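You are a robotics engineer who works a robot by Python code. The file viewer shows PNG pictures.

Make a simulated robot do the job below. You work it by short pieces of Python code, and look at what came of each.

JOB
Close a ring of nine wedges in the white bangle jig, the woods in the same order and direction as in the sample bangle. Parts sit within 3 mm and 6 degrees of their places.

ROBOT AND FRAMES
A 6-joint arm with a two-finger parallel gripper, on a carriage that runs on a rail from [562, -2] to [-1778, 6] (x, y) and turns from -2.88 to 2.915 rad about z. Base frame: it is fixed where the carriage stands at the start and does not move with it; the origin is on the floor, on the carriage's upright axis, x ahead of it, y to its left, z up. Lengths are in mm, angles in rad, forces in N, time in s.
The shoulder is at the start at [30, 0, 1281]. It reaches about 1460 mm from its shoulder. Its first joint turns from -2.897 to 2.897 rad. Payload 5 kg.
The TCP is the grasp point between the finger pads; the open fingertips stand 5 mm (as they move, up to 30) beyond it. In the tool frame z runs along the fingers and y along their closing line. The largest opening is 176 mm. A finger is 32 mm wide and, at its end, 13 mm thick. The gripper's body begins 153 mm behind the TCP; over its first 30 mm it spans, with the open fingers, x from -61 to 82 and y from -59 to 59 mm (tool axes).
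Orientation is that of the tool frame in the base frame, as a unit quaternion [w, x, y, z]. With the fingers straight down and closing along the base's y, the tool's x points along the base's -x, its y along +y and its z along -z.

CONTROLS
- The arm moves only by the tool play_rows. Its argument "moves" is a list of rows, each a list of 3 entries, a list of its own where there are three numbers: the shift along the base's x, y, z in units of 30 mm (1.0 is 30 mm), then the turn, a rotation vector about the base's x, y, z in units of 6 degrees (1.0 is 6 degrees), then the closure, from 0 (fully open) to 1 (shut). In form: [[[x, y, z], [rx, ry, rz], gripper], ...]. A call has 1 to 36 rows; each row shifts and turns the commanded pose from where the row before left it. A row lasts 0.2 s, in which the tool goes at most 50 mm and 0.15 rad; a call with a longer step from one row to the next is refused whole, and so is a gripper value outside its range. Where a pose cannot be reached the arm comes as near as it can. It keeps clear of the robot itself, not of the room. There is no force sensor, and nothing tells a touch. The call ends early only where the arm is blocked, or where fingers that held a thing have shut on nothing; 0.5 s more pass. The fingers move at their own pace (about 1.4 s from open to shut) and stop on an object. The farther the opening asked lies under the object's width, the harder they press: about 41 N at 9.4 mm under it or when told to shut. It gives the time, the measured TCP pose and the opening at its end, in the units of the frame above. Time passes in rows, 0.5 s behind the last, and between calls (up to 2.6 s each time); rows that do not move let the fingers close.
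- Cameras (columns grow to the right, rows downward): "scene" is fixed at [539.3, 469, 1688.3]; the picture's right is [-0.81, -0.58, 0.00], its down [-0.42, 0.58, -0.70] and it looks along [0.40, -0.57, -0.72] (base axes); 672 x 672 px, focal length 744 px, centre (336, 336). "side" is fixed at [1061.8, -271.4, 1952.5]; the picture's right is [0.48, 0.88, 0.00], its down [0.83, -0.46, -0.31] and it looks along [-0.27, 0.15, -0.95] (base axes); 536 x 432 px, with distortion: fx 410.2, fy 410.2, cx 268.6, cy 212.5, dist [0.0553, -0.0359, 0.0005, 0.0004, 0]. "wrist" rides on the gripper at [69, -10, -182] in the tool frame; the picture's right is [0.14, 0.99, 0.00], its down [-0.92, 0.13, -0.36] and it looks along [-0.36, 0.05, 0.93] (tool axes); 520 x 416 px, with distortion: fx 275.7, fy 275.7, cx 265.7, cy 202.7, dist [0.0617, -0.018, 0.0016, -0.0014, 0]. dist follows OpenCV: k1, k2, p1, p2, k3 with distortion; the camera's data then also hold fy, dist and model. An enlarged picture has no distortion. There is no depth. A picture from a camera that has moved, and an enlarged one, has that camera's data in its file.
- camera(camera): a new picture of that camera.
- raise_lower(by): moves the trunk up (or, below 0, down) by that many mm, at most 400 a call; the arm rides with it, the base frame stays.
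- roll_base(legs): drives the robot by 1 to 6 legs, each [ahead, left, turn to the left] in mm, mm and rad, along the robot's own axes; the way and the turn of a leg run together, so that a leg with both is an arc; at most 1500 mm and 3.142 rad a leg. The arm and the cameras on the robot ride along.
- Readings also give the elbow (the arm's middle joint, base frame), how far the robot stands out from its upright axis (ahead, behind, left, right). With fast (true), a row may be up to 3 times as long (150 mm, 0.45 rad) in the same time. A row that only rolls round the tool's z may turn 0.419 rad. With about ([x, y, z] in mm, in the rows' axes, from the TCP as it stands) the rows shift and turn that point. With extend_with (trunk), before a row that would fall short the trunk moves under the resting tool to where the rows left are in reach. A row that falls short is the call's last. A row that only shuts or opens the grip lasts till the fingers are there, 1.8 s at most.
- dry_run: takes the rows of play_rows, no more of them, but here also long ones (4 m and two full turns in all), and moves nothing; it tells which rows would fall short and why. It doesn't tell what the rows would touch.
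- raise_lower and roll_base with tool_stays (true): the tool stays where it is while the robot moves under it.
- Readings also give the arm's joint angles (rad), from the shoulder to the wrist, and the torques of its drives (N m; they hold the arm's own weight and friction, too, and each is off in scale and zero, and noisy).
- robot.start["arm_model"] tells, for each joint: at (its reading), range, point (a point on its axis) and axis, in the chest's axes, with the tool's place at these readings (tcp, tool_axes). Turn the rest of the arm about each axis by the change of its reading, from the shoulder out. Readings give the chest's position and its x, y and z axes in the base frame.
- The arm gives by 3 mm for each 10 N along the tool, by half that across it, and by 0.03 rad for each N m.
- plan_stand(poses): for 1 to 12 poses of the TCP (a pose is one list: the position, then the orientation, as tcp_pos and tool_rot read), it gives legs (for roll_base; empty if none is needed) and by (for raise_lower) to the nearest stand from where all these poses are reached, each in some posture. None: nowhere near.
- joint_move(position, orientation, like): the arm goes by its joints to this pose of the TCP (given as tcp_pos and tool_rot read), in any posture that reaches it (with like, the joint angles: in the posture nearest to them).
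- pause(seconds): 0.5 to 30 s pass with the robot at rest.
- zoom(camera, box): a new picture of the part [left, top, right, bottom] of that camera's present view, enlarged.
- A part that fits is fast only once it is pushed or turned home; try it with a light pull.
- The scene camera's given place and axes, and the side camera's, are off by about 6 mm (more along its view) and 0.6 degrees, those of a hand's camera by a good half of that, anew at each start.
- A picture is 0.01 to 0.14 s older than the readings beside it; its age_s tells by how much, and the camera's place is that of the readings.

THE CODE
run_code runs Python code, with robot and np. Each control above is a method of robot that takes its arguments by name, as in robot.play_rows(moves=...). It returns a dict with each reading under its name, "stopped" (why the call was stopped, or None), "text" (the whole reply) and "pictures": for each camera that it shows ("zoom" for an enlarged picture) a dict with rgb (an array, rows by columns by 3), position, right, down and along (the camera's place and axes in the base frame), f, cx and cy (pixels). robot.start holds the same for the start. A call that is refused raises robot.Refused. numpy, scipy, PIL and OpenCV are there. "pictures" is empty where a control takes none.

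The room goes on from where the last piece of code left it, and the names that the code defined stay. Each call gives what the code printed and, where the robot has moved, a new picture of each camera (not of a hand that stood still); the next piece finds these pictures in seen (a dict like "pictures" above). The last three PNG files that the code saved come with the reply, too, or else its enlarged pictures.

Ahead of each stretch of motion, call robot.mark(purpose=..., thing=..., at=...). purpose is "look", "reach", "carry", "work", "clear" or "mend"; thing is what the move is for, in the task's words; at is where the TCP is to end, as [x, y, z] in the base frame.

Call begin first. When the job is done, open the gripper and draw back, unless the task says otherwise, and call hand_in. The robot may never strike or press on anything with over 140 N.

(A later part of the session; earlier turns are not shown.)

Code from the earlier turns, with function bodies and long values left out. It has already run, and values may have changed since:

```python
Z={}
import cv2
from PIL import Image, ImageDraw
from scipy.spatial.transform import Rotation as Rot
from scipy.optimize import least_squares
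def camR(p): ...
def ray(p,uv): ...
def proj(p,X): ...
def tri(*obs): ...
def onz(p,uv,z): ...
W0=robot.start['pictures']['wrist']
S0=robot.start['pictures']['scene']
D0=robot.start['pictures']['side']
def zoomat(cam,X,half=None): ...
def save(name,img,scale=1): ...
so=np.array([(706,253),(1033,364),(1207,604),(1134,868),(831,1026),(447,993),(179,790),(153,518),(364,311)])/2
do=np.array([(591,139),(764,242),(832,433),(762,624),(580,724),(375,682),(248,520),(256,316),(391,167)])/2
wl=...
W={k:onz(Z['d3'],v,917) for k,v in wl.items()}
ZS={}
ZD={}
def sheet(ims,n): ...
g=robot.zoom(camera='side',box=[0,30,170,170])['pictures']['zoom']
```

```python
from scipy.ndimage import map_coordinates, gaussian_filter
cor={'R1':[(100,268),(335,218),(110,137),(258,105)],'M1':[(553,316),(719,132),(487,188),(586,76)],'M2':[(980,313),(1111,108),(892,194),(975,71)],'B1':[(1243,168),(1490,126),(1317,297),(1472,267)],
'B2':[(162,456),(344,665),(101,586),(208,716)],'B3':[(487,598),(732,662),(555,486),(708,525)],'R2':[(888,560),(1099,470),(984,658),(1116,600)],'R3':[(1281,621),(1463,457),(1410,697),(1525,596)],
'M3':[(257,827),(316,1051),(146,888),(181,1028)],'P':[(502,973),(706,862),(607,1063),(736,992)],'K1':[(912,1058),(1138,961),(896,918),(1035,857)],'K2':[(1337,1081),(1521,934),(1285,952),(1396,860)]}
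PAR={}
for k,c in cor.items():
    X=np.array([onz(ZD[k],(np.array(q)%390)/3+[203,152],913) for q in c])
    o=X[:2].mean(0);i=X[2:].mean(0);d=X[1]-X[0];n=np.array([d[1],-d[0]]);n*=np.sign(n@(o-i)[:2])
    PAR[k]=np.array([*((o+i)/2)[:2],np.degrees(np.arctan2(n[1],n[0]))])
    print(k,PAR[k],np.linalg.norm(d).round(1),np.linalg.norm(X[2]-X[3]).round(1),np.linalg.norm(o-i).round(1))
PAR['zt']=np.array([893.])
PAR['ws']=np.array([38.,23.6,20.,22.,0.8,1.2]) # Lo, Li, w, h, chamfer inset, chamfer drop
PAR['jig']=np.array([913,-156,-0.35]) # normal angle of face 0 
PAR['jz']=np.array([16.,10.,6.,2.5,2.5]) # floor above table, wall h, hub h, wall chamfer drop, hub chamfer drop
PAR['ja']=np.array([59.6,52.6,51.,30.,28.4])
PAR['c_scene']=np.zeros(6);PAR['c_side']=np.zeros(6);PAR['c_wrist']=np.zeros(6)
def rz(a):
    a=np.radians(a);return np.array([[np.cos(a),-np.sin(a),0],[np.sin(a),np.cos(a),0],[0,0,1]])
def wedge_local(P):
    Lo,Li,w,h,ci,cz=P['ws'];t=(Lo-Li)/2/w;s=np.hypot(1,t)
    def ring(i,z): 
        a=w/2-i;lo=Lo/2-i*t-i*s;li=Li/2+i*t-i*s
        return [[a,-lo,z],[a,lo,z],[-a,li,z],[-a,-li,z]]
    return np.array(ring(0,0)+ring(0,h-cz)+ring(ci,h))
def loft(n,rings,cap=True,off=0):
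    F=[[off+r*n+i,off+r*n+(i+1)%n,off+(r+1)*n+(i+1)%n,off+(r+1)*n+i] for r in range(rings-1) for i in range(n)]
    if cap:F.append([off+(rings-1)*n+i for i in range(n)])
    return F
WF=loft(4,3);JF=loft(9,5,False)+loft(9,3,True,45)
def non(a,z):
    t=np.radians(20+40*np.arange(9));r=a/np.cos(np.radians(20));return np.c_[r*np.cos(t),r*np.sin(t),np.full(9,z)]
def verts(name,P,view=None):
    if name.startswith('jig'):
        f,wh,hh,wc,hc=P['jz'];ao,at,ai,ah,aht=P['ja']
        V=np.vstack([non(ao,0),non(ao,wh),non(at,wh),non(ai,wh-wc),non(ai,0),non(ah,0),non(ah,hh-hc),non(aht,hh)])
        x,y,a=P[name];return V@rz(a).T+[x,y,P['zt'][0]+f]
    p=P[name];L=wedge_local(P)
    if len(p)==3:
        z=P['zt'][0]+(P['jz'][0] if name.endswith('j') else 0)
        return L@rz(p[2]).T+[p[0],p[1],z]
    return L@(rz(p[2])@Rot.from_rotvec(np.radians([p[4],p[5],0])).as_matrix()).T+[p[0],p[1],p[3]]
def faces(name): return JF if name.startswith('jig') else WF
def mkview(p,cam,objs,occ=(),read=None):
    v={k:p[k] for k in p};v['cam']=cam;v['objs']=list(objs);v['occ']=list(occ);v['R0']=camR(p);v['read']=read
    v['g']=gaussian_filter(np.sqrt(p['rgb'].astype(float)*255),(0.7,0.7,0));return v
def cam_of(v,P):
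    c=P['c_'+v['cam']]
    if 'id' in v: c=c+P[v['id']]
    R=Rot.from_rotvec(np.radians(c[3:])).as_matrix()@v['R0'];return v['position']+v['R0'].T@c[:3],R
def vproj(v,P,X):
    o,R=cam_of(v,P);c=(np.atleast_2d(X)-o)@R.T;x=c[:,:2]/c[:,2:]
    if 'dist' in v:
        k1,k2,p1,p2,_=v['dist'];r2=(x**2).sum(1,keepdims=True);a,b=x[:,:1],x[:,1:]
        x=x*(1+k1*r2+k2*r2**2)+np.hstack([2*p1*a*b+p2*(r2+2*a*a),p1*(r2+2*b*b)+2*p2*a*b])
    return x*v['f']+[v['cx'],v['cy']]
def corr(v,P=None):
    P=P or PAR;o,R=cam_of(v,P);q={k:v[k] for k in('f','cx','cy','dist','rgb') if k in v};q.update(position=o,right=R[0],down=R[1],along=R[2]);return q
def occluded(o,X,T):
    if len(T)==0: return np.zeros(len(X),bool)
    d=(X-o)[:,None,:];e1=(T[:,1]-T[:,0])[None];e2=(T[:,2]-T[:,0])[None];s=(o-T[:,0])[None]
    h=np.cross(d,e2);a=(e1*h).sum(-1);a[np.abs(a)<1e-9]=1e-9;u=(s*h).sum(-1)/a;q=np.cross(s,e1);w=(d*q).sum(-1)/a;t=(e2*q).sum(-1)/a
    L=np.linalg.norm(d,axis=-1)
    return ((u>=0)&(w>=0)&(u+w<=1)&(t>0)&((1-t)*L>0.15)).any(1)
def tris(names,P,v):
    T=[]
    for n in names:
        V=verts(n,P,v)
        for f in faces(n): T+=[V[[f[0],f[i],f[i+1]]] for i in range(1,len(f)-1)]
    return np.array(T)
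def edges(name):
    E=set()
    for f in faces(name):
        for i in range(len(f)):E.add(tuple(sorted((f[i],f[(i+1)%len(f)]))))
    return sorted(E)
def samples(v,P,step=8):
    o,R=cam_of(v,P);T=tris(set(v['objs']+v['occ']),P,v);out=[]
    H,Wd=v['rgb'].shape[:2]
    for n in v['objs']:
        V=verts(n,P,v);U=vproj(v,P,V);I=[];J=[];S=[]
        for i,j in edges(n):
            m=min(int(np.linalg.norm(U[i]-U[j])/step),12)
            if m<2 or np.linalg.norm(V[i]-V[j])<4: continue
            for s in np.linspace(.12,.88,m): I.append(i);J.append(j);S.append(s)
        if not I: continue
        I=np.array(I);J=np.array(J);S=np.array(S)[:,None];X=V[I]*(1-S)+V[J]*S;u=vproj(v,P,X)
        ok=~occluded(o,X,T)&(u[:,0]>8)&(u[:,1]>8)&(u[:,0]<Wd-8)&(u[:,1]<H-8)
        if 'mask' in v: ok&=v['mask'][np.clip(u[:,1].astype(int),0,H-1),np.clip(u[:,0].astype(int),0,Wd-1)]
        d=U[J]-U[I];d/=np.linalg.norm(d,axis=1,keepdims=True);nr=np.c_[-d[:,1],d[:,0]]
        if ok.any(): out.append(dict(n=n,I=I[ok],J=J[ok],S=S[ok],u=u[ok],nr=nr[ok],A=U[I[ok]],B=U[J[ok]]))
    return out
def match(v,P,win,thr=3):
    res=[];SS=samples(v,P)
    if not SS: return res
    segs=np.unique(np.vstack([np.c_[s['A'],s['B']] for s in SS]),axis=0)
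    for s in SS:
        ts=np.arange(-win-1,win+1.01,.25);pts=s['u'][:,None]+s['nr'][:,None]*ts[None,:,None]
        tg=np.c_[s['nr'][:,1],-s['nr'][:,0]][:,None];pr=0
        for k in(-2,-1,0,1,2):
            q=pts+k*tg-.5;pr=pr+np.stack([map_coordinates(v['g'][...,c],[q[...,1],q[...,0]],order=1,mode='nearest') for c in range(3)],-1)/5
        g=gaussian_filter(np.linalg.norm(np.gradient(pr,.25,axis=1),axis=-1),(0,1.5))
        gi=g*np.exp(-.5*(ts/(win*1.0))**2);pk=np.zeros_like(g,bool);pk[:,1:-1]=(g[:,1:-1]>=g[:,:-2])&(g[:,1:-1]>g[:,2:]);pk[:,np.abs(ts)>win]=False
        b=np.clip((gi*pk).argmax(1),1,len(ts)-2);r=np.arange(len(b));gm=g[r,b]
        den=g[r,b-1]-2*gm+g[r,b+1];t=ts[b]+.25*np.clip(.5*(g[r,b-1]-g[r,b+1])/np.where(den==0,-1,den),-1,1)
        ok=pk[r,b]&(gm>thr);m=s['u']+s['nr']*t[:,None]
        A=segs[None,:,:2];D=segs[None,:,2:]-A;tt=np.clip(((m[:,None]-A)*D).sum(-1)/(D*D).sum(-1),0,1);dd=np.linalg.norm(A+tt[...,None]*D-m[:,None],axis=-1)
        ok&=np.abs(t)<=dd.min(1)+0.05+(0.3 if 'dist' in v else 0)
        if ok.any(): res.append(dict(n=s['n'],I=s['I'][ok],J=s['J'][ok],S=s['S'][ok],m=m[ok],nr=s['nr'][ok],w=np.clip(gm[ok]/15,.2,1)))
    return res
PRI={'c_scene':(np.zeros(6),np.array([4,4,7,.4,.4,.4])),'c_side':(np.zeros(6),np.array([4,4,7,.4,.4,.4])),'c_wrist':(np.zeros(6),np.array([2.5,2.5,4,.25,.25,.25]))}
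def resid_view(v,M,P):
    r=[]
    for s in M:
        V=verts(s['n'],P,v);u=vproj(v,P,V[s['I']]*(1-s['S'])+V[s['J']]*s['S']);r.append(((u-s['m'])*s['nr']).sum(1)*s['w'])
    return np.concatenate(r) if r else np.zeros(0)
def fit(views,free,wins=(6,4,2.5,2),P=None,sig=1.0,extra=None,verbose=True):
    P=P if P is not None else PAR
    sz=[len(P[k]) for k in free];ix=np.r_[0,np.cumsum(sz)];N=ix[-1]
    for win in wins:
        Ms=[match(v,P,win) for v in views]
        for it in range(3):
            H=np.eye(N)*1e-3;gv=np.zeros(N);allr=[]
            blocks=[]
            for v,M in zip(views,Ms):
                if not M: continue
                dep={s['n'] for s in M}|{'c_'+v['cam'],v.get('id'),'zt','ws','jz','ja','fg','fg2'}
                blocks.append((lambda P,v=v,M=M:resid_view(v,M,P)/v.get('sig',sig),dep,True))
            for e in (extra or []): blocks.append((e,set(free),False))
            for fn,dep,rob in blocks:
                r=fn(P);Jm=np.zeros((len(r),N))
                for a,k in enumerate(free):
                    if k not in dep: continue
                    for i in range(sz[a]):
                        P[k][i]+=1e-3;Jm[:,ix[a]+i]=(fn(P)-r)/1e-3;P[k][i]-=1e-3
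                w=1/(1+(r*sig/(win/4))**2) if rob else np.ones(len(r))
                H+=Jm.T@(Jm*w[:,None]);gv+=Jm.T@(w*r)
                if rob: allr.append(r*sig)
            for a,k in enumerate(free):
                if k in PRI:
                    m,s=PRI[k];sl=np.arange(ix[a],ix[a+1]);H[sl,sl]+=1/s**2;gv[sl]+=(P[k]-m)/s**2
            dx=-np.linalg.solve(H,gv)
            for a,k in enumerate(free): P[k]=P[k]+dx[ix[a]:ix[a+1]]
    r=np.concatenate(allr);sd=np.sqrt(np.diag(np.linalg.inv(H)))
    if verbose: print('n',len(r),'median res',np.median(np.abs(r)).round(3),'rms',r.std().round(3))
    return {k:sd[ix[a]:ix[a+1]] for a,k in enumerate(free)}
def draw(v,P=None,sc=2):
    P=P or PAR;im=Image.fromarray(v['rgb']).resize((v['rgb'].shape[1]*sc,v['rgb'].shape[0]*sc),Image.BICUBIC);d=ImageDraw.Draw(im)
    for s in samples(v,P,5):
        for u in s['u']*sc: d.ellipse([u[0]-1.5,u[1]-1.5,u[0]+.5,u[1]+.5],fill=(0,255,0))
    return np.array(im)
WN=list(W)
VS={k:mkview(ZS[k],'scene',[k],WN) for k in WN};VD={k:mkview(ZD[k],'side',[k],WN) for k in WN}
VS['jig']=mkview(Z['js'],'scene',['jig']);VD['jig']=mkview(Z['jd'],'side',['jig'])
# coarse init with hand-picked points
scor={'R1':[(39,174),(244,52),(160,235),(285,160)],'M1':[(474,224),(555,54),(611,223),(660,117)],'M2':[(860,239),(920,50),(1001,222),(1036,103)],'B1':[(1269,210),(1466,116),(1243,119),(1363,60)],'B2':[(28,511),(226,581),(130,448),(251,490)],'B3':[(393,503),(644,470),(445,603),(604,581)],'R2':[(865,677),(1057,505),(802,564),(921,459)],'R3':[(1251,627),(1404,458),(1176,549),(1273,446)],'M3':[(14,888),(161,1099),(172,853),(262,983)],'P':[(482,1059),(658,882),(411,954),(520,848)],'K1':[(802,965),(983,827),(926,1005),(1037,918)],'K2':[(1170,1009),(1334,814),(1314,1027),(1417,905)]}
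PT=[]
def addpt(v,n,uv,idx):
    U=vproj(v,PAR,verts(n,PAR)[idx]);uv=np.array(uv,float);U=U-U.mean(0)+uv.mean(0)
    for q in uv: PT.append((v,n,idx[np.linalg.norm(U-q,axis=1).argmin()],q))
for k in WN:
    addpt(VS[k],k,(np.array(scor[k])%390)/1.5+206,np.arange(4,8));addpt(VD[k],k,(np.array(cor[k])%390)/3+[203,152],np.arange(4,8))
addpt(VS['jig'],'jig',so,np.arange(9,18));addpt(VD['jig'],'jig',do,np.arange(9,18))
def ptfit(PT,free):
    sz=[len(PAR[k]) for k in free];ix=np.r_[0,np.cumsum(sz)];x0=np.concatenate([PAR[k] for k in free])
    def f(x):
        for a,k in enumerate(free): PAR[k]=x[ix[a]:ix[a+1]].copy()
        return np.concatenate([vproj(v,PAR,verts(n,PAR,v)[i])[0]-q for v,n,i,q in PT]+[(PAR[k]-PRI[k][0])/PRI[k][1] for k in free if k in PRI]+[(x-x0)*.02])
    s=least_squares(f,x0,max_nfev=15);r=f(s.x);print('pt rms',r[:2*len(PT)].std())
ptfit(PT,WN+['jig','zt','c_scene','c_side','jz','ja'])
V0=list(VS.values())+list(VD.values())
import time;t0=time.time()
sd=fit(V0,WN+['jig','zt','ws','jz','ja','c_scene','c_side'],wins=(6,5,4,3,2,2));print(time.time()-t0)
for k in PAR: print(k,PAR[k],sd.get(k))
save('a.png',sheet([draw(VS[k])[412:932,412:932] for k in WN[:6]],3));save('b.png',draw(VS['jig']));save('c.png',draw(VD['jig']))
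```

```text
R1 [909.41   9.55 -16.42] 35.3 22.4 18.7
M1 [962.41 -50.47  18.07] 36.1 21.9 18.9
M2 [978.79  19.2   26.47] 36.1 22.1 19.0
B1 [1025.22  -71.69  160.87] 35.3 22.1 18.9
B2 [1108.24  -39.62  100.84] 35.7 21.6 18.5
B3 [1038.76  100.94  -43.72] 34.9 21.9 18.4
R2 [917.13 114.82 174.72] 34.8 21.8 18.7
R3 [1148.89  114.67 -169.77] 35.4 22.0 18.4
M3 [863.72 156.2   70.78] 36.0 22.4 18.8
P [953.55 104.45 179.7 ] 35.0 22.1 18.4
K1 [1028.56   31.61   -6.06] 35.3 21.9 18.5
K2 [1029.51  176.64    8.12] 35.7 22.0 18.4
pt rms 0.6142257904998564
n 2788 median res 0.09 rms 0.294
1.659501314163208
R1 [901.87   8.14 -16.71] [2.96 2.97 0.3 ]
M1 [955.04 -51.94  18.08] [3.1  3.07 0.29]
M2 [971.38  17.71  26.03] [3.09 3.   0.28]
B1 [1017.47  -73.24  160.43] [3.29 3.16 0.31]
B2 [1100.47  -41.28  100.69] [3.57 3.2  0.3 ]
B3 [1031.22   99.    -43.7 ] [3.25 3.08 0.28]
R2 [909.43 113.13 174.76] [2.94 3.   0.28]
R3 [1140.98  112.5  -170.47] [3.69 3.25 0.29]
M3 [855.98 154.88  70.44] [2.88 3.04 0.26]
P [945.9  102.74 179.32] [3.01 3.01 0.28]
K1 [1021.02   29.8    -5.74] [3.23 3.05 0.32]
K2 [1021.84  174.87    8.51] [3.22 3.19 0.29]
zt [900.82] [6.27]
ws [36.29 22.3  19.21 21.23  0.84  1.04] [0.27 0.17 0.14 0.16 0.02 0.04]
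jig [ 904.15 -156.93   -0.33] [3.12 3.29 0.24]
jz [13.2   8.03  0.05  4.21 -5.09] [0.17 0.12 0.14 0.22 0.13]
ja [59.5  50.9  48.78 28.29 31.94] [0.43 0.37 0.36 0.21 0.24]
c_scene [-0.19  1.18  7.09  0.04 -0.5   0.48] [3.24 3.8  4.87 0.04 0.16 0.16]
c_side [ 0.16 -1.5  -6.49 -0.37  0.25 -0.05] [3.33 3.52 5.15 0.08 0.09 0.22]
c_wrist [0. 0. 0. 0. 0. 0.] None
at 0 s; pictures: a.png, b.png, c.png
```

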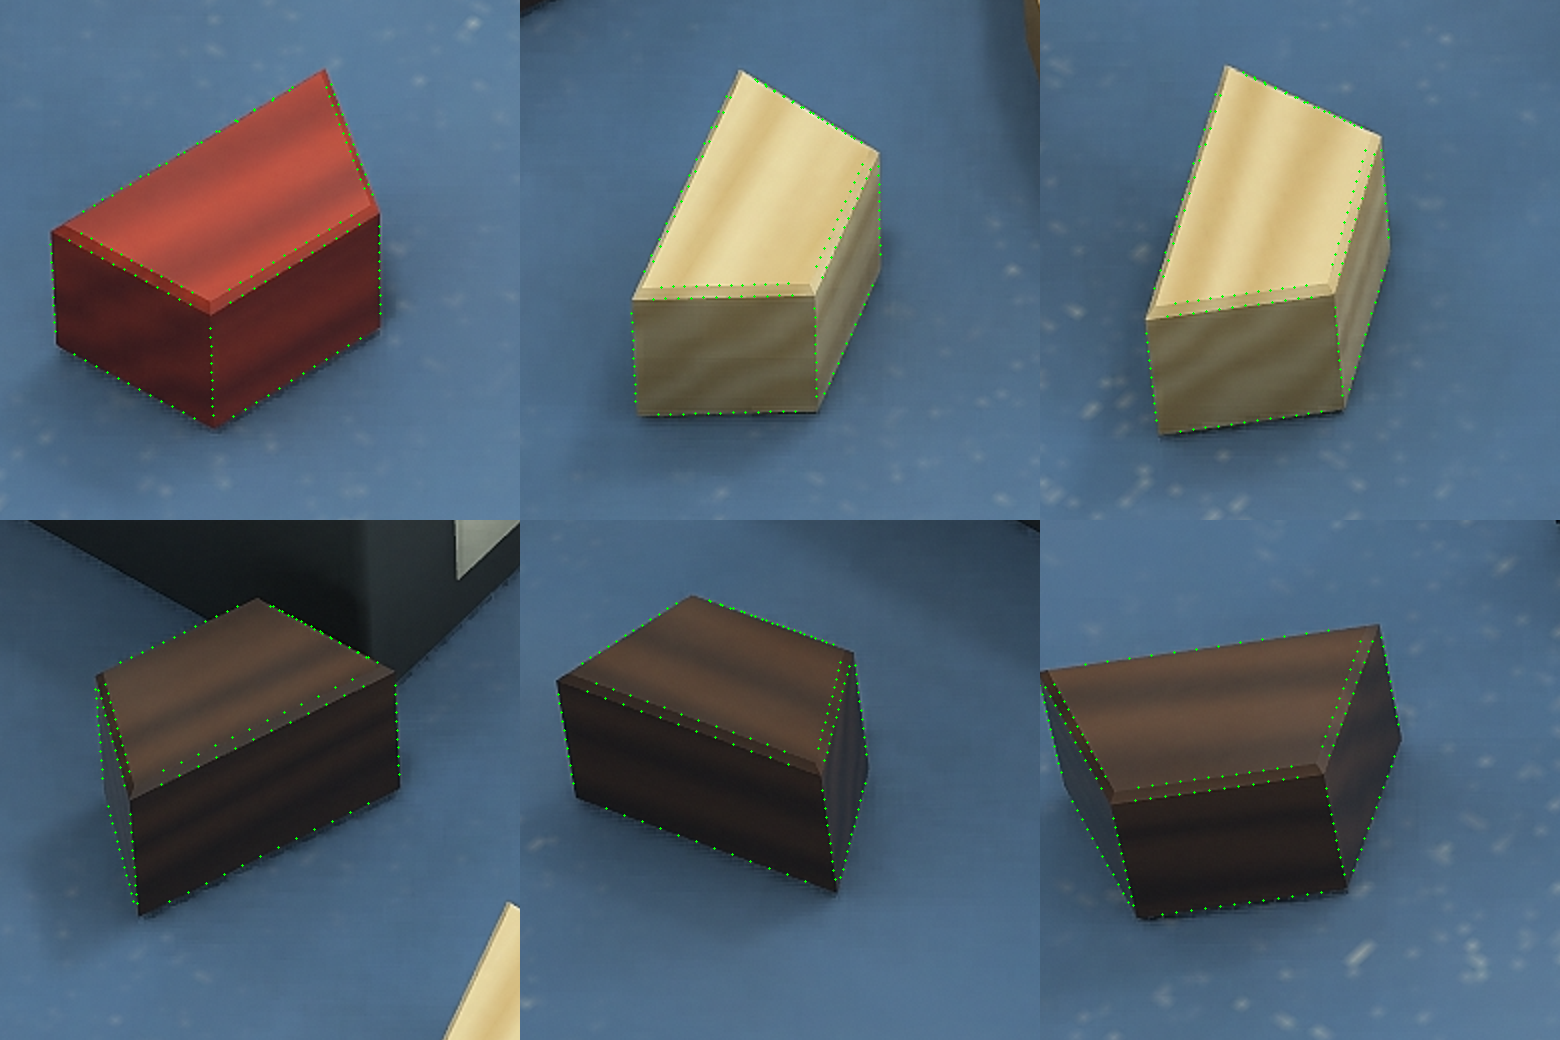

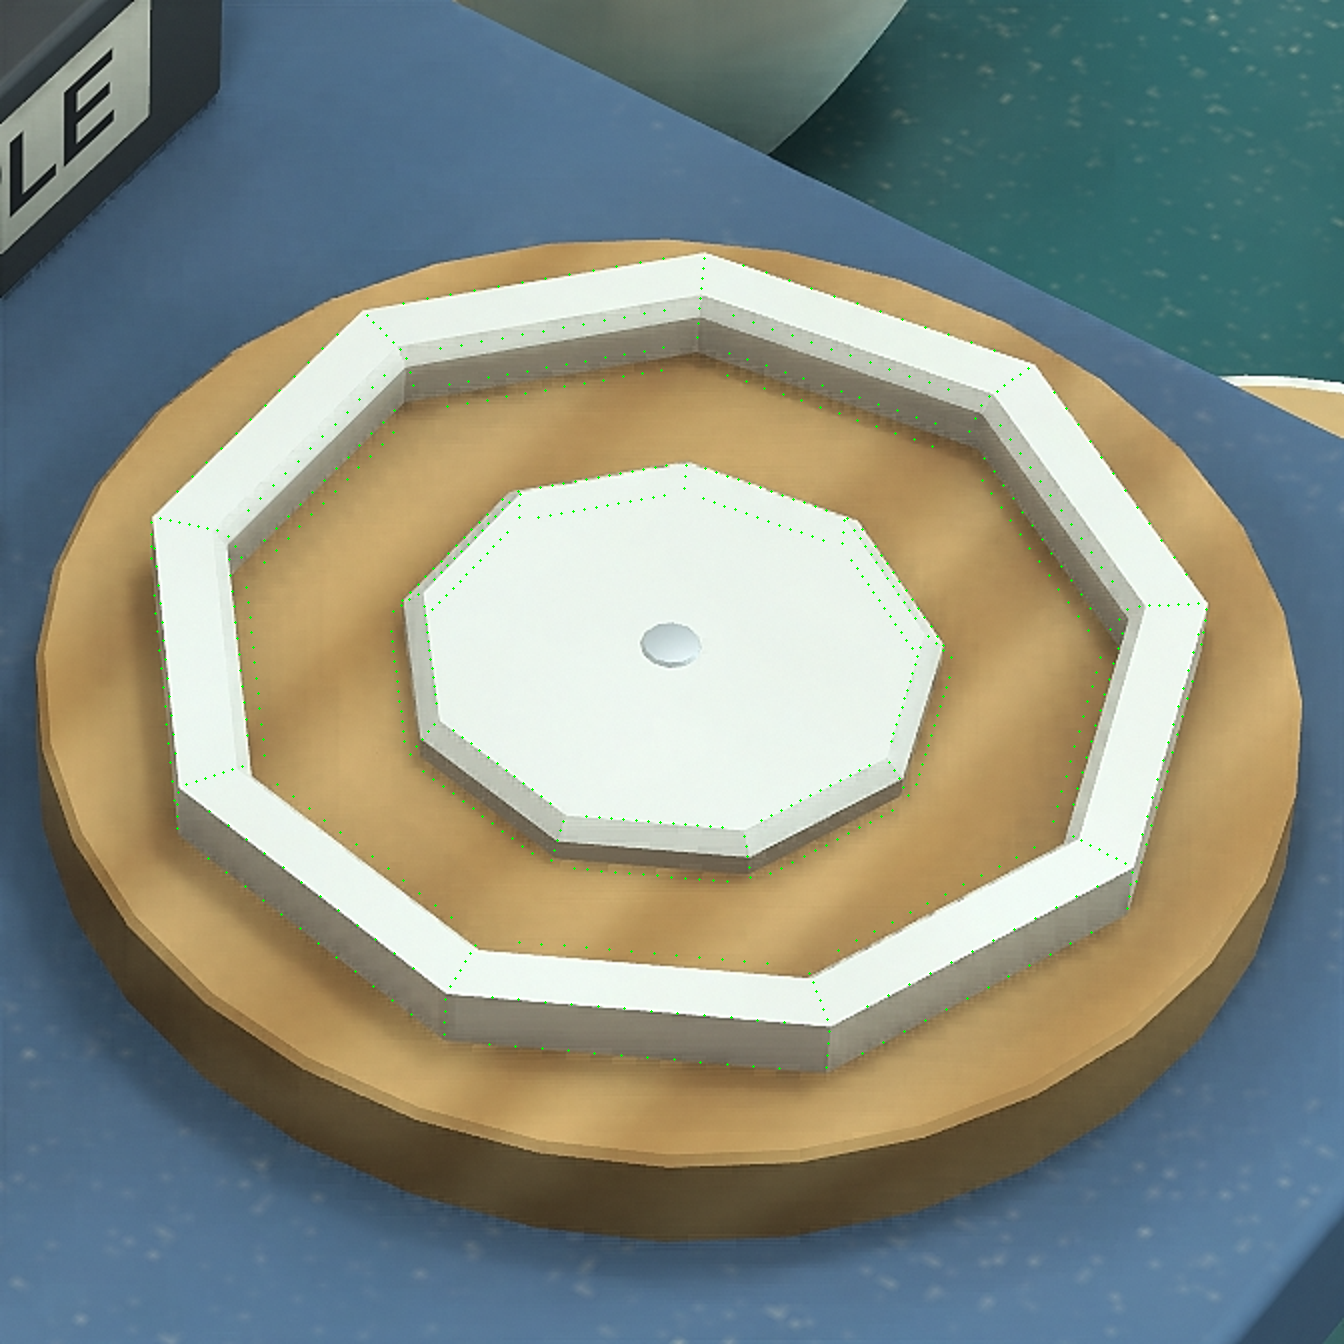

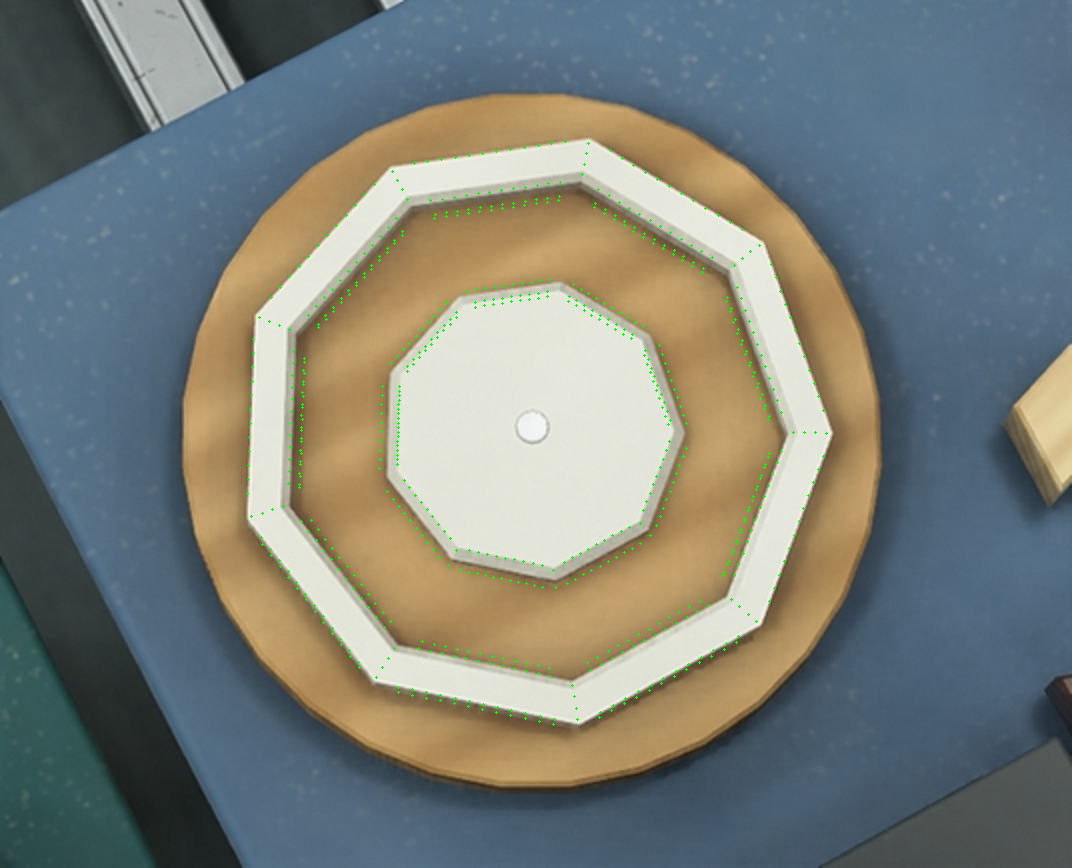

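```python
_edges=edges
def edges(name):
    E=_edges(name)
    if name.startswith('jig'): E=[e for e in E if e[0]//9==e[1]//9]
    return E
PAR['jz']=np.array([13.2,8,5,2.5,2.5]);PAR['ja']=np.array([59.5,52.6,51,30,28.3])
GL=['jig','zt','ws','jz','ja','c_scene','c_side']
sd=fit(V0,WN+GL,wins=(4,4,3,2,2))
for k in GL: print(k,PAR[k],sd.get(k))
def wzoom(Wp,X,h=35):
    u,v=proj(Wp,X)[0];w=h*520/416
    u=np.clip(u,w,520-w);v=np.clip(v,h,416-h)
    return robot.zoom(camera='wrist',box=[float(round(b)) for b in[u-w,v-h,u+w,v+h]])['pictures']['zoom']
Z['w0j']=wzoom(W0,[905,-156,912]);Z['w0w']=wzoom(W0,[960,10,905])
Z['w0fl']=robot.zoom(camera='wrist',box=[60,145,170,233])['pictures']['zoom'];Z['w0fr']=robot.zoom(camera='wrist',box=[365,183,475,271])['pictures']['zoom']
VW0=[mkview(Z['w0j'],'wrist',['jig']),mkview(Z['w0w'],'wrist',['R1','M1','M2','K1'],WN)]
save('a.png',draw(VS['jig']));save('b.png',np.hstack([draw(v) for v in VW0]));save('c.png',np.hstack([Z['w0fl']['rgb'],Z['w0fr']['rgb']]),2)
```

```text
n 2969 median res 0.069 rms 0.174
jig [ 904.08 -156.63   -0.3 ] [3.11 3.28 0.24]
zt [901.01] [6.22]
ws [36.28 22.3  19.21 21.22  0.84  1.04] [0.27 0.17 0.14 0.16 0.02 0.04]
jz [13.28  8.04  5.02  2.06  2.06] [0.15 0.09 0.1  0.06 0.09]
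ja [59.48 52.54 50.82 30.47 28.23] [0.43 0.38 0.37 0.22 0.21]
c_scene [-0.29  1.15  6.94  0.04 -0.5   0.49] [3.24 3.8  4.86 0.03 0.16 0.16]
c_side [ 0.07 -1.52 -6.31 -0.38  0.24 -0.03] [3.33 3.52 5.15 0.07 0.09 0.21]
at 0 s; pictures: a.png
```

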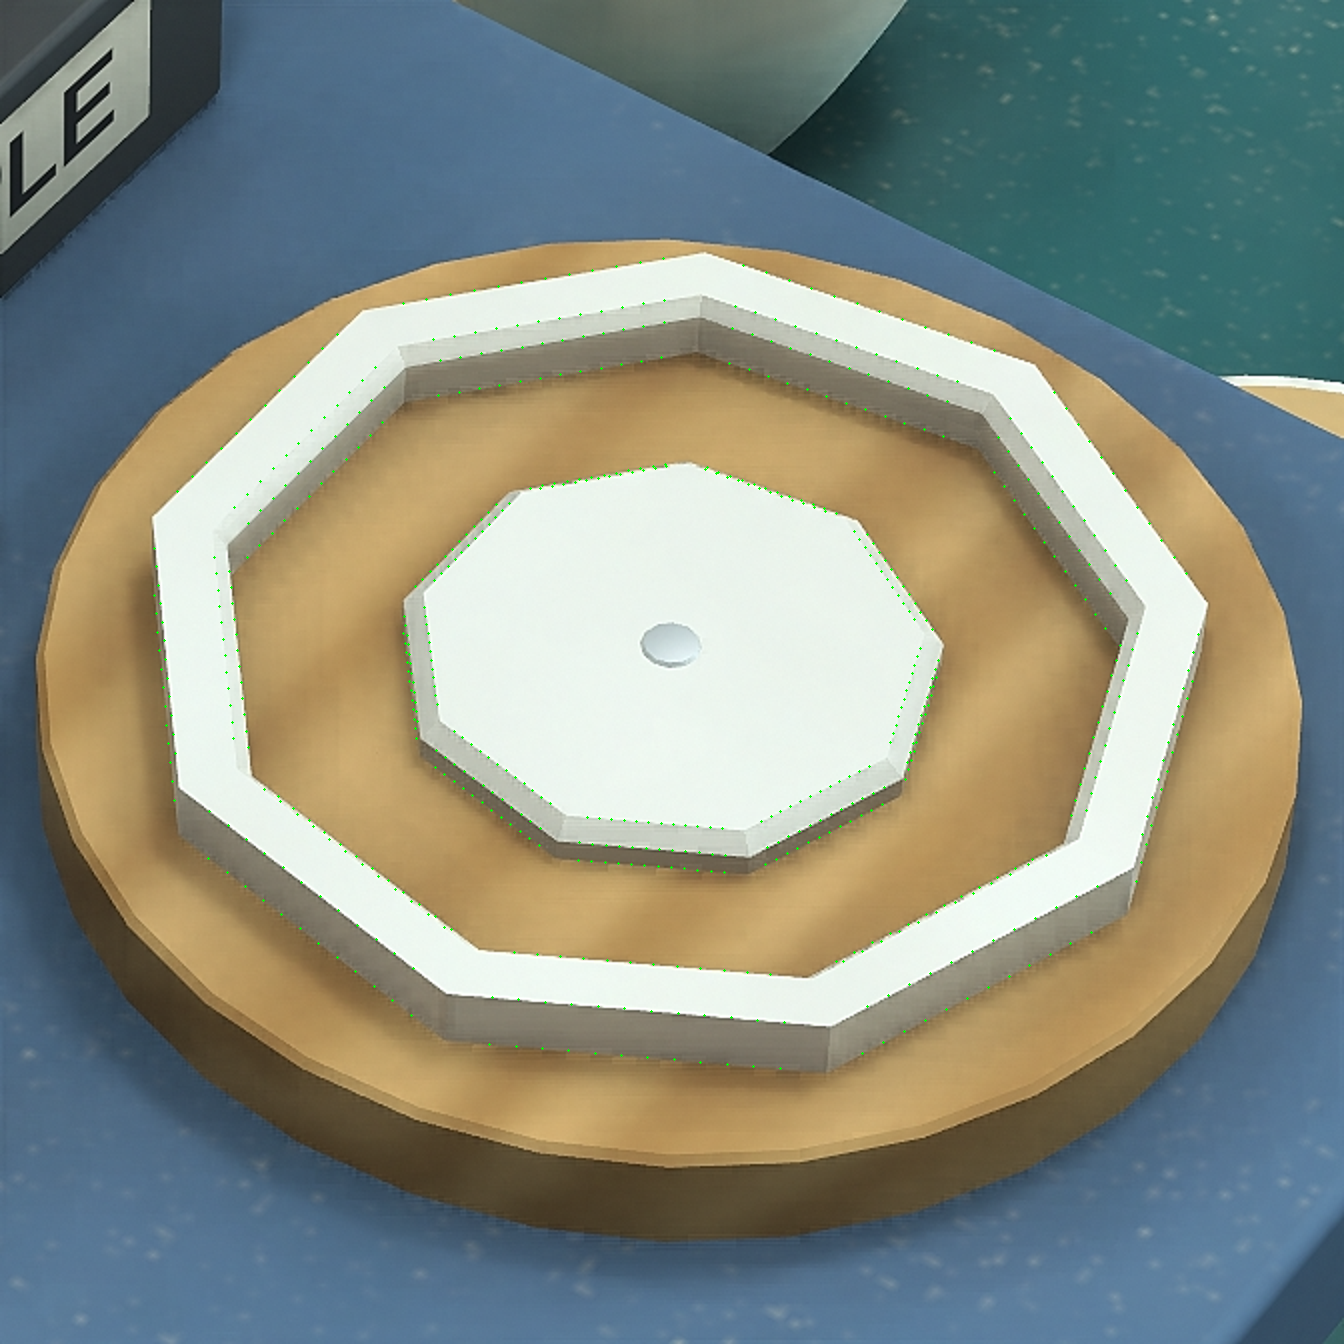

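View /workdir/runs/start0/b.png

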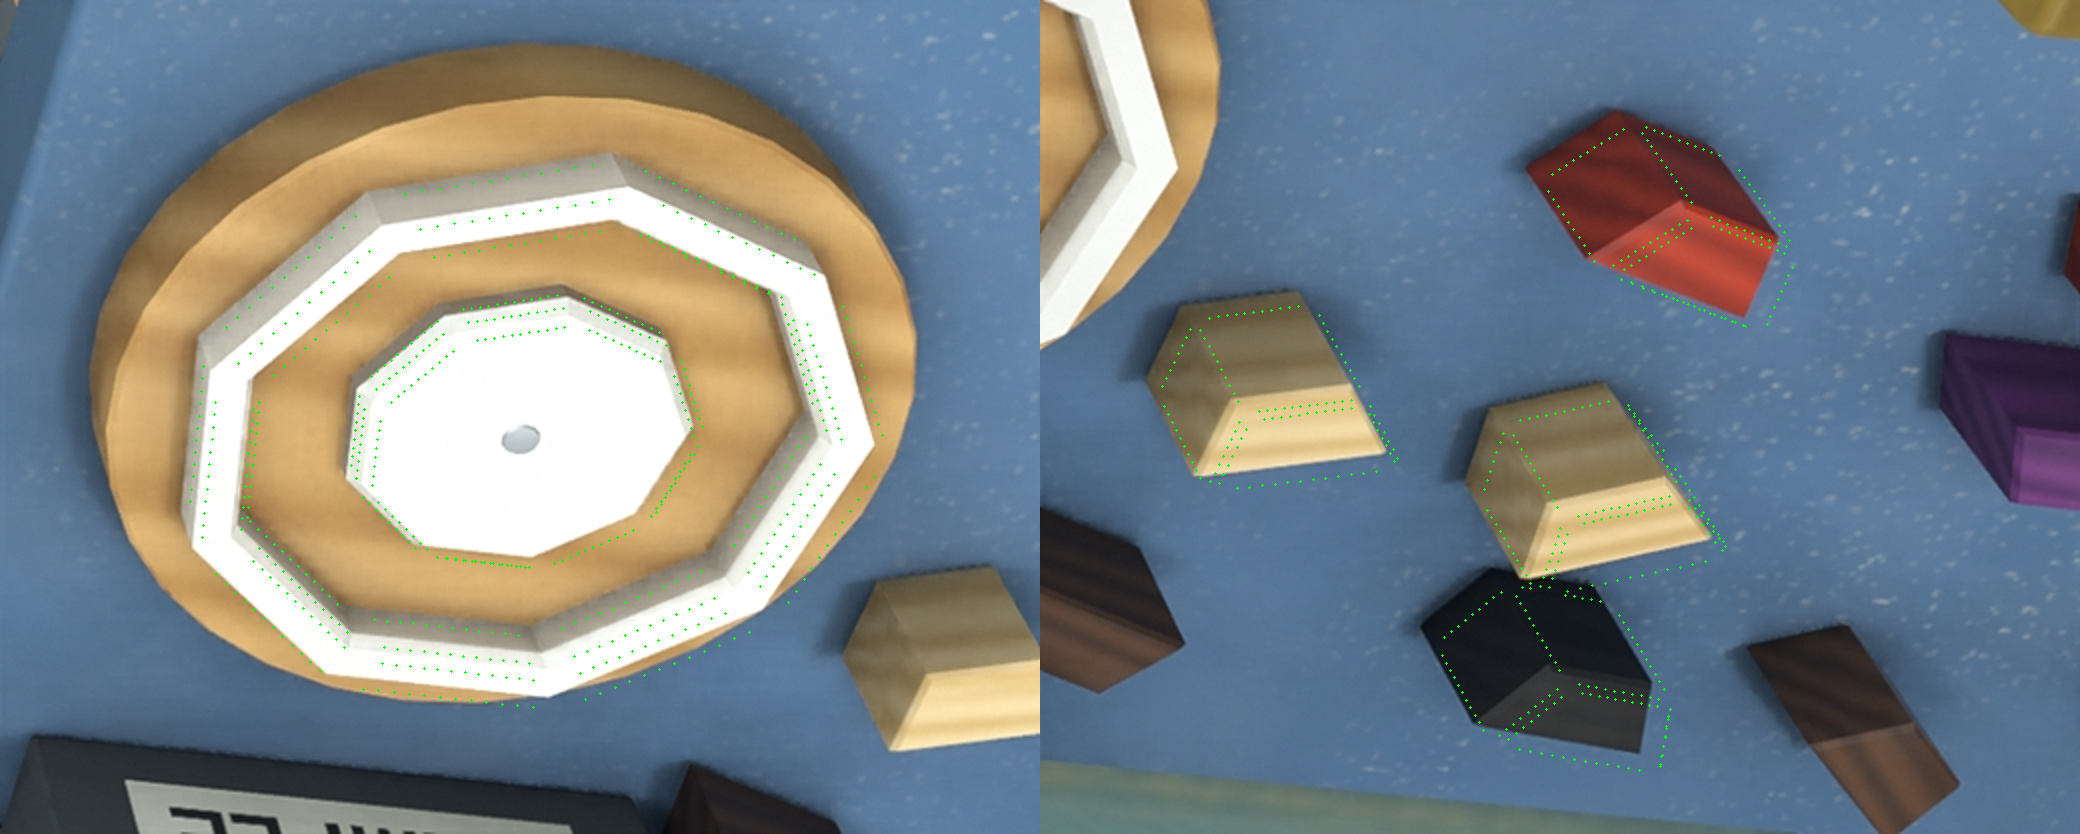

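View /workdir/runs/start0/c.png

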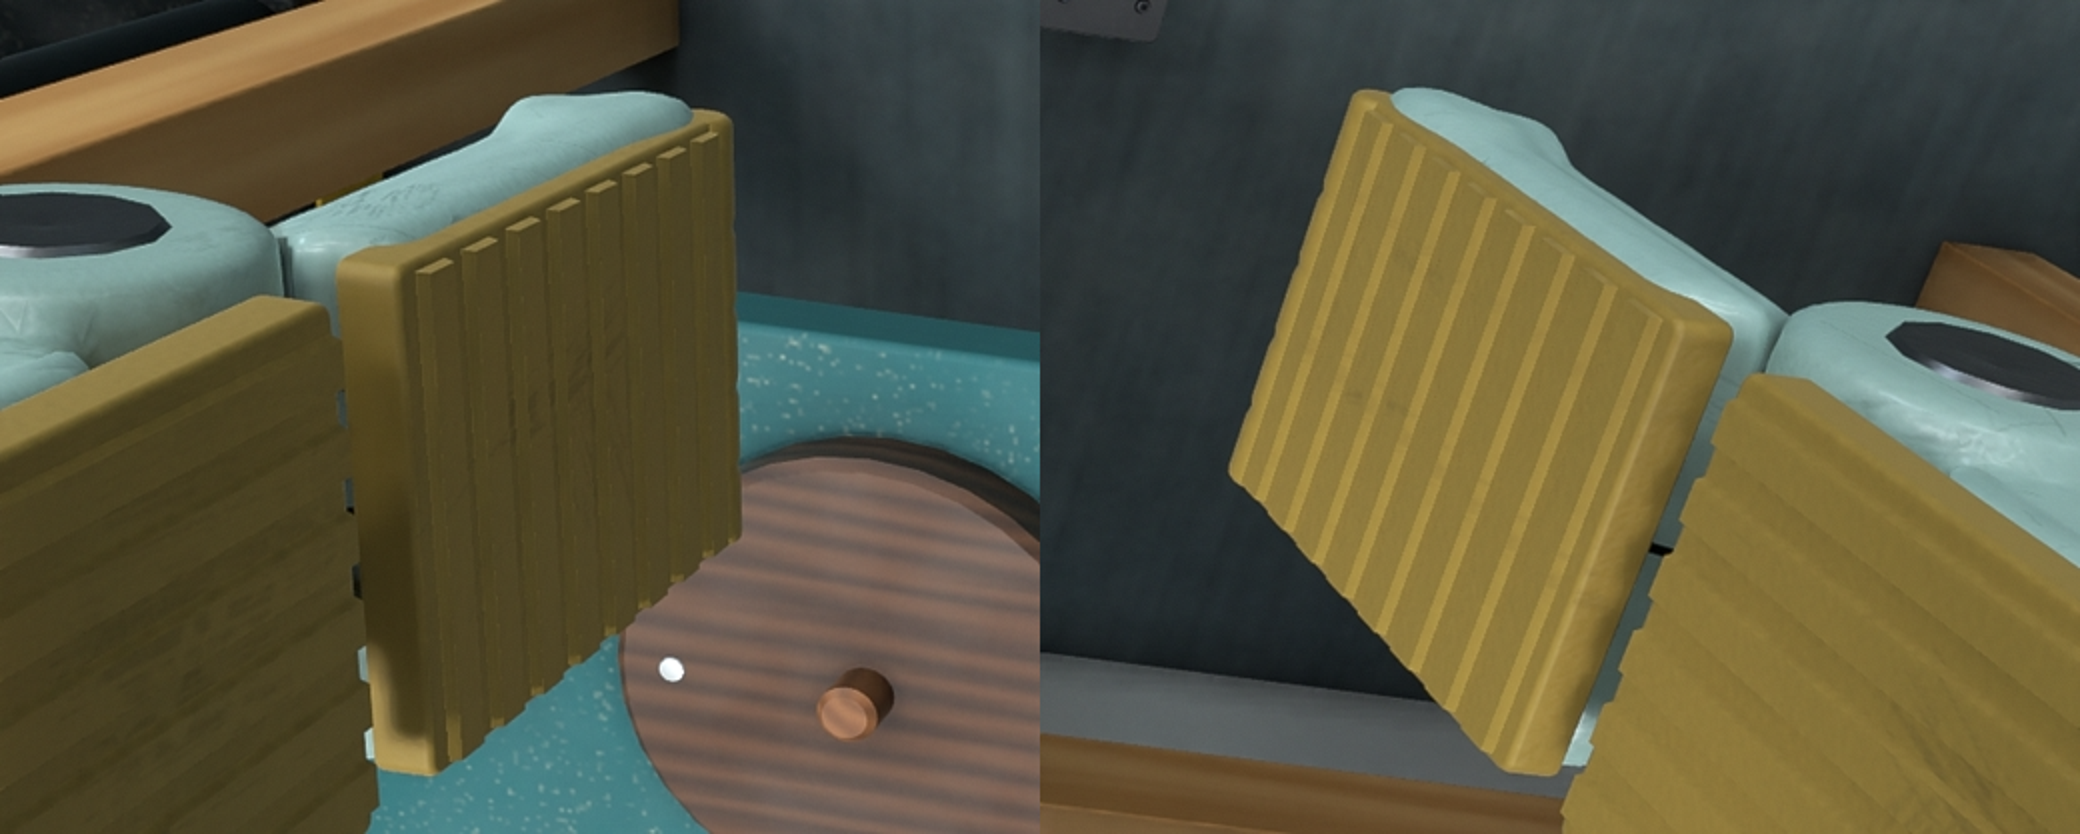

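```python
PAR['v0']=np.zeros(6);PRI['v0']=(np.zeros(6),np.array([.5,.5,.5,.12,.12,.12]))
for v in VW0: v['id']='v0'
def coarse(v,P,rng=30):
    SS=samples(v,P,5);u=np.vstack([s['u'] for s in SS]);nr=np.vstack([s['nr'] for s in SS])
    g=gaussian_filter(v['g'],(.8,.8,0));gy,gx=np.gradient(g,axis=(0,1));H,Wd=g.shape[:2];best=(-1,0,0)
    for dx in range(-rng,rng+1):
        for dy in range(-rng,rng+1):
            x=np.clip((u[:,0]+dx).astype(int),0,Wd-1);y=np.clip((u[:,1]+dy).astype(int),0,H-1)
            s=np.minimum(np.linalg.norm(gx[y,x]*nr[:,:1]+gy[y,x]*nr[:,1:],axis=1),15).sum()
            if s>best[0]:best=(s,dx,dy)
    return [dict(n=s['n'],I=s['I'],J=s['J'],S=s['S'],m=s['u']+best[1:],nr=s['nr'],w=np.ones(len(s['u']))*.3) for s in SS],best
def coarsefit(views,free,rng=30):
    Ms=[]
    for v in views:
        M,b=coarse(v,PAR,rng);Ms.append(M)
    sz=[len(PAR[k]) for k in free];ix=np.r_[0,np.cumsum(sz)];x0=np.concatenate([PAR[k] for k in free])
    def f(x):
        for a,k in enumerate(free): PAR[k]=x[ix[a]:ix[a+1]].copy()
        return np.concatenate([resid_view(v,M,PAR) for v,M in zip(views,Ms)]+[(PAR[k]-PRI[k][0])/PRI[k][1] for k in free if k in PRI]+[(x-x0)*.1])
    s=least_squares(f,x0,max_nfev=15);f(s.x)
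coarsefit(VW0,['c_wrist'])
ALLV=V0+VW0;GL+=['c_wrist'];IDS=['v0']
sd=fit(ALLV,WN+GL+IDS,wins=(4,3,2,2))
for k in GL+IDS+['R1']: print(k,PAR[k],sd.get(k))
CS=lambda p:corr(mkview(p,'scene',[]));CD=lambda p:corr(mkview(p,'side',[]))
print('box',tri((CS(Z['s1']),(381,495)),(CD(Z['d2']),(306,33))),tri((CS(Z['s1']),(38,312)),(CD(Z['d2']),(440,264))))
zt=PAR['zt'][0]
print('poster',onz(CD(D0),(437,217),zt),onz(CD(D0),(483,280),zt),onz(CS(S0),(108,560),zt))
print('table far',onz(CD(D0),(303,392),zt),'wall foot',onz(CD(D0),(303,397),0),onz(CD(D0),(500,285),0),onz(CD(D0),(260,408),0),onz(CD(D0),(260,408),100))
# finger pad corners in tool frame, on the planes y=+-88
def toolR(r): q=r['tool_rot'];return Rot.from_quat([q[1],q[2],q[3],q[0]]).as_matrix()
r=robot.start;Rt=toolR(r);tp=np.array(r['tcp_pos'])
for key,y,pts in(('w0fl',-88,[(733,115),(742,537),(410,265),(440,772)]),('w0fr',88,[(1353-1040,92),(1228-1040,472),(1678-1040,322),(1505-1040,772)])):
    for q in pts:
        o,d=ray(Z[key],np.array(q)/2);o=Rt.T@(o-tp);d=Rt.T@d;print(key,o+d*(y-o[1])/d[1])
print(Rt.T@(W0['position']-tp),camR(W0)@Rt)
```

```text
n 3681 median res 0.076 rms 0.172
jig [ 904.66 -155.64   -0.31] [2.34 2.14 0.17]
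zt [902.49] [3.54]
ws [36.17 22.23 19.15 21.18  0.83  1.04] [0.17 0.11 0.09 0.11 0.02 0.03]
jz [13.23  8.02  5.02  2.07  2.08] [0.1  0.06 0.08 0.05 0.07]
ja [59.31 52.37 50.67 30.38 28.16] [0.27 0.24 0.23 0.14 0.13]
c_scene [-1.07  0.54  8.67  0.04 -0.5   0.49] [2.84 2.6  3.91 0.03 0.11 0.11]
c_side [ 1.07 -1.49 -4.53 -0.38  0.23 -0.03] [2.48 2.51 3.89 0.07 0.08 0.15]
c_wrist [-0.2  -0.49 -1.06  0.18 -0.19 -0.04] [2.16 2.18 2.79 0.11 0.12 0.16]
v0 [-0.01 -0.02 -0.02  0.04 -0.04 -0.01] [0.5  0.5  0.5  0.11 0.11 0.11]
R1 [902.39   8.86 -16.74] [2.39 2.4  0.24]
box (array([1013.94,  -95.45,  936.55]), [0.06879049496348837, 0.06879049496359983]) (array([1137.37,  -95.45,  936.29]), [0.11187916018235915, 0.11187916018260043])
poster [975.99 284.92 902.49] [1167.47  285.82  902.49] [976.64 282.72 902.49]
table far [1177.24 -246.01  902.49] wall foot [1292.53 -235.      0.  ] [1312.93  815.79    0.  ] [1241.29 -418.92    0.  ] [1232.15 -411.33  100.  ]
w0fl [ 19.15 -88.     4.2 ]
w0fl [-13.41 -88.     4.01]
w0fl [ 19.78 -88.   -38.64]
w0fl [-11.89 -88.   -39.26]
w0fr [21.   88.   -3.23]
w0fr [-9.82 88.   -3.32]
w0fr [ 21.78  88.   -45.07]
w0fr [ -8.45  88.   -45.34]
[  70.55   -8.74 -182.46] [[ 0.14  0.99  0.  ]
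 [-0.92  0.13 -0.36]
 [-0.36  0.05  0.93]]
at 0 s; pictures: none, as the robot has not moved
```

```python
RD=np.diag([-1.,1,-1])
def yaw(r):
    R=toolR(r)@RD.T;return np.degrees(np.arctan2(R[1,0],R[0,0]))
CMD=dict(p=np.array([503.6,-452.2,1199.0]),psi=0.0,w=176.)
LOG=[]
def gval(w): return float(np.clip(1-w/176,0,1))
def rows_from(path):
    rows=[];p=CMD['p'];a=CMD['psi']
    for q,b,w in path:
        rows.append([[float(x) for x in (np.array(q)-p)/30],[0.,0.,float((b-a)/6)],gval(w)]);p=np.array(q,float);a=b
    return rows
def play(path):
    global LAST
    r=robot.play_rows(moves=rows_from(path));q,b,w=path[-1];CMD.update(p=np.array(q,float),psi=b,w=w);LAST=r;LOG.append((dict(CMD),r))
    print('t',r['t'],'stopped',r['stopped'],'cmd',CMD['p'],round(b,2),'read-cmd',np.array(r['tcp_pos'])-CMD['p'],round((yaw(r)-b+180)%360-180,2),'tilt',np.degrees(toolR(r)[:2,2]),'grip',r['grip_width'])
    return r
ss=lambda t:t*t*(3-2*t)
def line(p1,a1,w,n,p0=None,a0=None):
    p0=CMD['p'] if p0 is None else np.array(p0,float);a0=CMD['psi'] if a0 is None else a0
    return [(p0+(np.array(p1)-p0)*ss(i/n),a0+(a1-a0)*ss(i/n),w) for i in range(1,n+1)]
x,y,al=PAR['R1'];tgt=np.array([x,y,992.])
path=line(tgt,al+90,34,21)
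p0=CMD['p'];path=[(np.r_[q[:2],p0[2]+(tgt[2]-p0[2])*ss(((i+1)/21)**1.4)],b,w) for i,(q,b,w) in enumerate(path)]
print(robot.dry_run(moves=rows_from(path))['text'])
robot.mark(purpose='reach',thing='red wedge',at=[float(x),float(y),943.])
r=play(path);print(r['text'],list(r['pictures']))
```

```text
every row is in reach
t 4.7 stopped None cmd [902.39   8.86 992.  ] 73.26 read-cmd [-1.89 -1.16 -0.2 ] 0.07 tilt [-0.05 -0.32] grip 33.4
t: 4.7
tcp_pos: [900.5, 7.7, 991.8]
tool_rot: [-0.002, -0.597, 0.802, -0.002]
grip_width: 33.4
joint angles: [-0.012, 0.89, 0.0, 1.548, -0.009, 0.707, -1.26]
joint torques: [0.4, -71.55, -0.08, -14.63, -0.61, -0.12, 0.24]
elbow: [564.4, 8.1, 1656.4]
joints allow a turn about the tool's z of: [4.189, -1.745]
trunk travel left (down, up): [-248.0, 102.0]
robot x, y, heading: [2.3, 1.3, -0.001]
stands out: [969.0, 2008.0, 344.0, 247.0]
chest position: [-0.9, -1.1, 1280.9]
chest axes: [[1.0, -0.0001, 0.0001], [0.0001, 1.0, 0.0001], [-0.0001, -0.0001, 1.0]] []
at 5 s; pictures: scene, wrist, side
```

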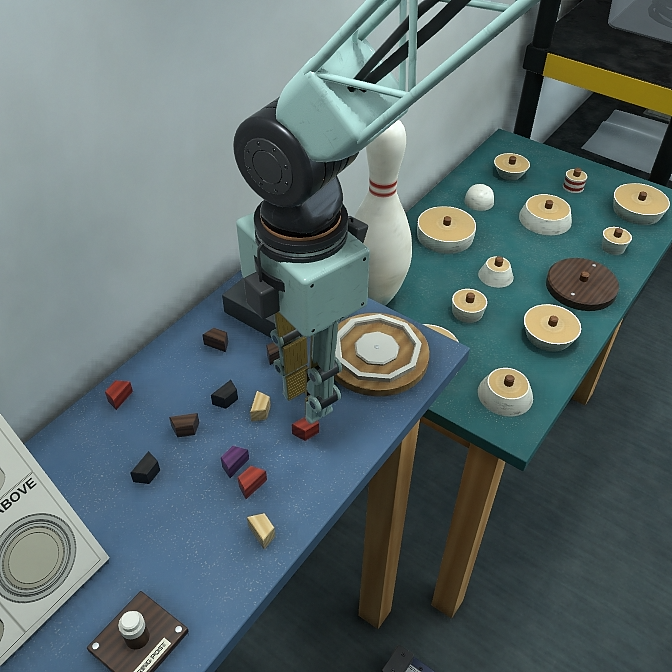

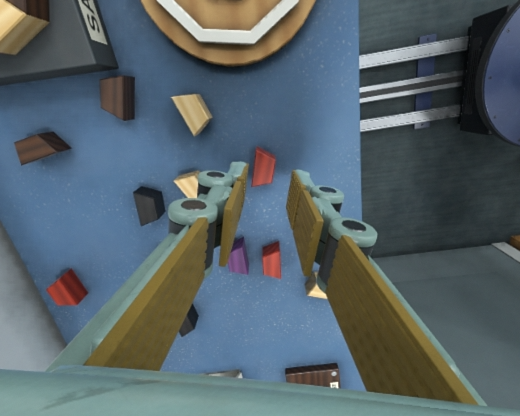

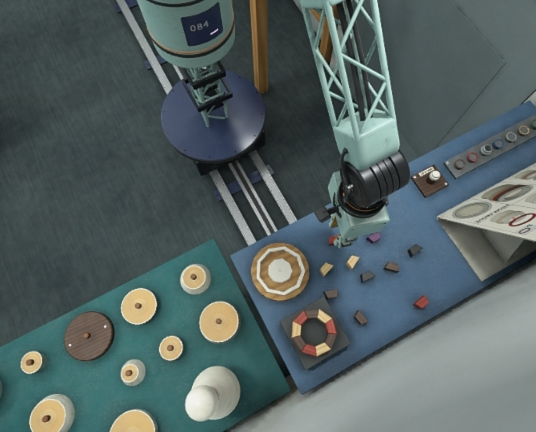

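```python
r=robot.camera(camera='wrist');print(r['text']);W1=r['pictures']['wrist']
Rt=toolR(LAST);tp=np.array(LAST['tcp_pos']);print(Rt.T@(W1['position']-tp),(camR(W1)@Rt).round(4).tolist(),(camR(W0)@toolR(robot.start)).round(4).tolist())
VW1=[]
for k in ['R1','M1','B1','B2','R3','R2','K1']:
    VW1.append(mkview(wzoom(W1,[*PAR[k][:2],912]),'wrist',[k]))
VW1.append(mkview(wzoom(W1,[905,-110,920],50),'wrist',['jig']))
def newid(views):
    i='v%d'%len(IDS);IDS.append(i);PAR[i]=np.zeros(6);PRI[i]=(np.zeros(6),np.array([.7,.7,.7,.15,.15,.15]))
    for v in views:v['id']=i
    return i
i=newid(VW1)
Z['f1s']=zoomat('scene',tp-[0,0,15]);Z['f1d']=zoomat('side',tp-[0,0,15]);Z['f1w']=robot.zoom(camera='wrist',box=[215,145,325,233])['pictures']['zoom']
save('a.png',sheet([draw(v,sc=1)[:416] for v in VW1],4));save('b.png',Z['f1s']['rgb'],2);save('c.png',np.hstack([Z['f1d']['rgb'][:416],Z['f1w']['rgb'][:416]]),2)
```

```text
taken
[  68.53   -9.3  -182.01] [[0.1387, 0.9903, -0.0003], [-0.9233, 0.1292, -0.3617], [-0.3582, 0.0504, 0.9323]] [[0.1399, 0.9902, 0.0016], [-0.9222, 0.1308, -0.3638], [-0.3605, 0.0494, 0.9315]]
at 5 s; pictures: b.png
```

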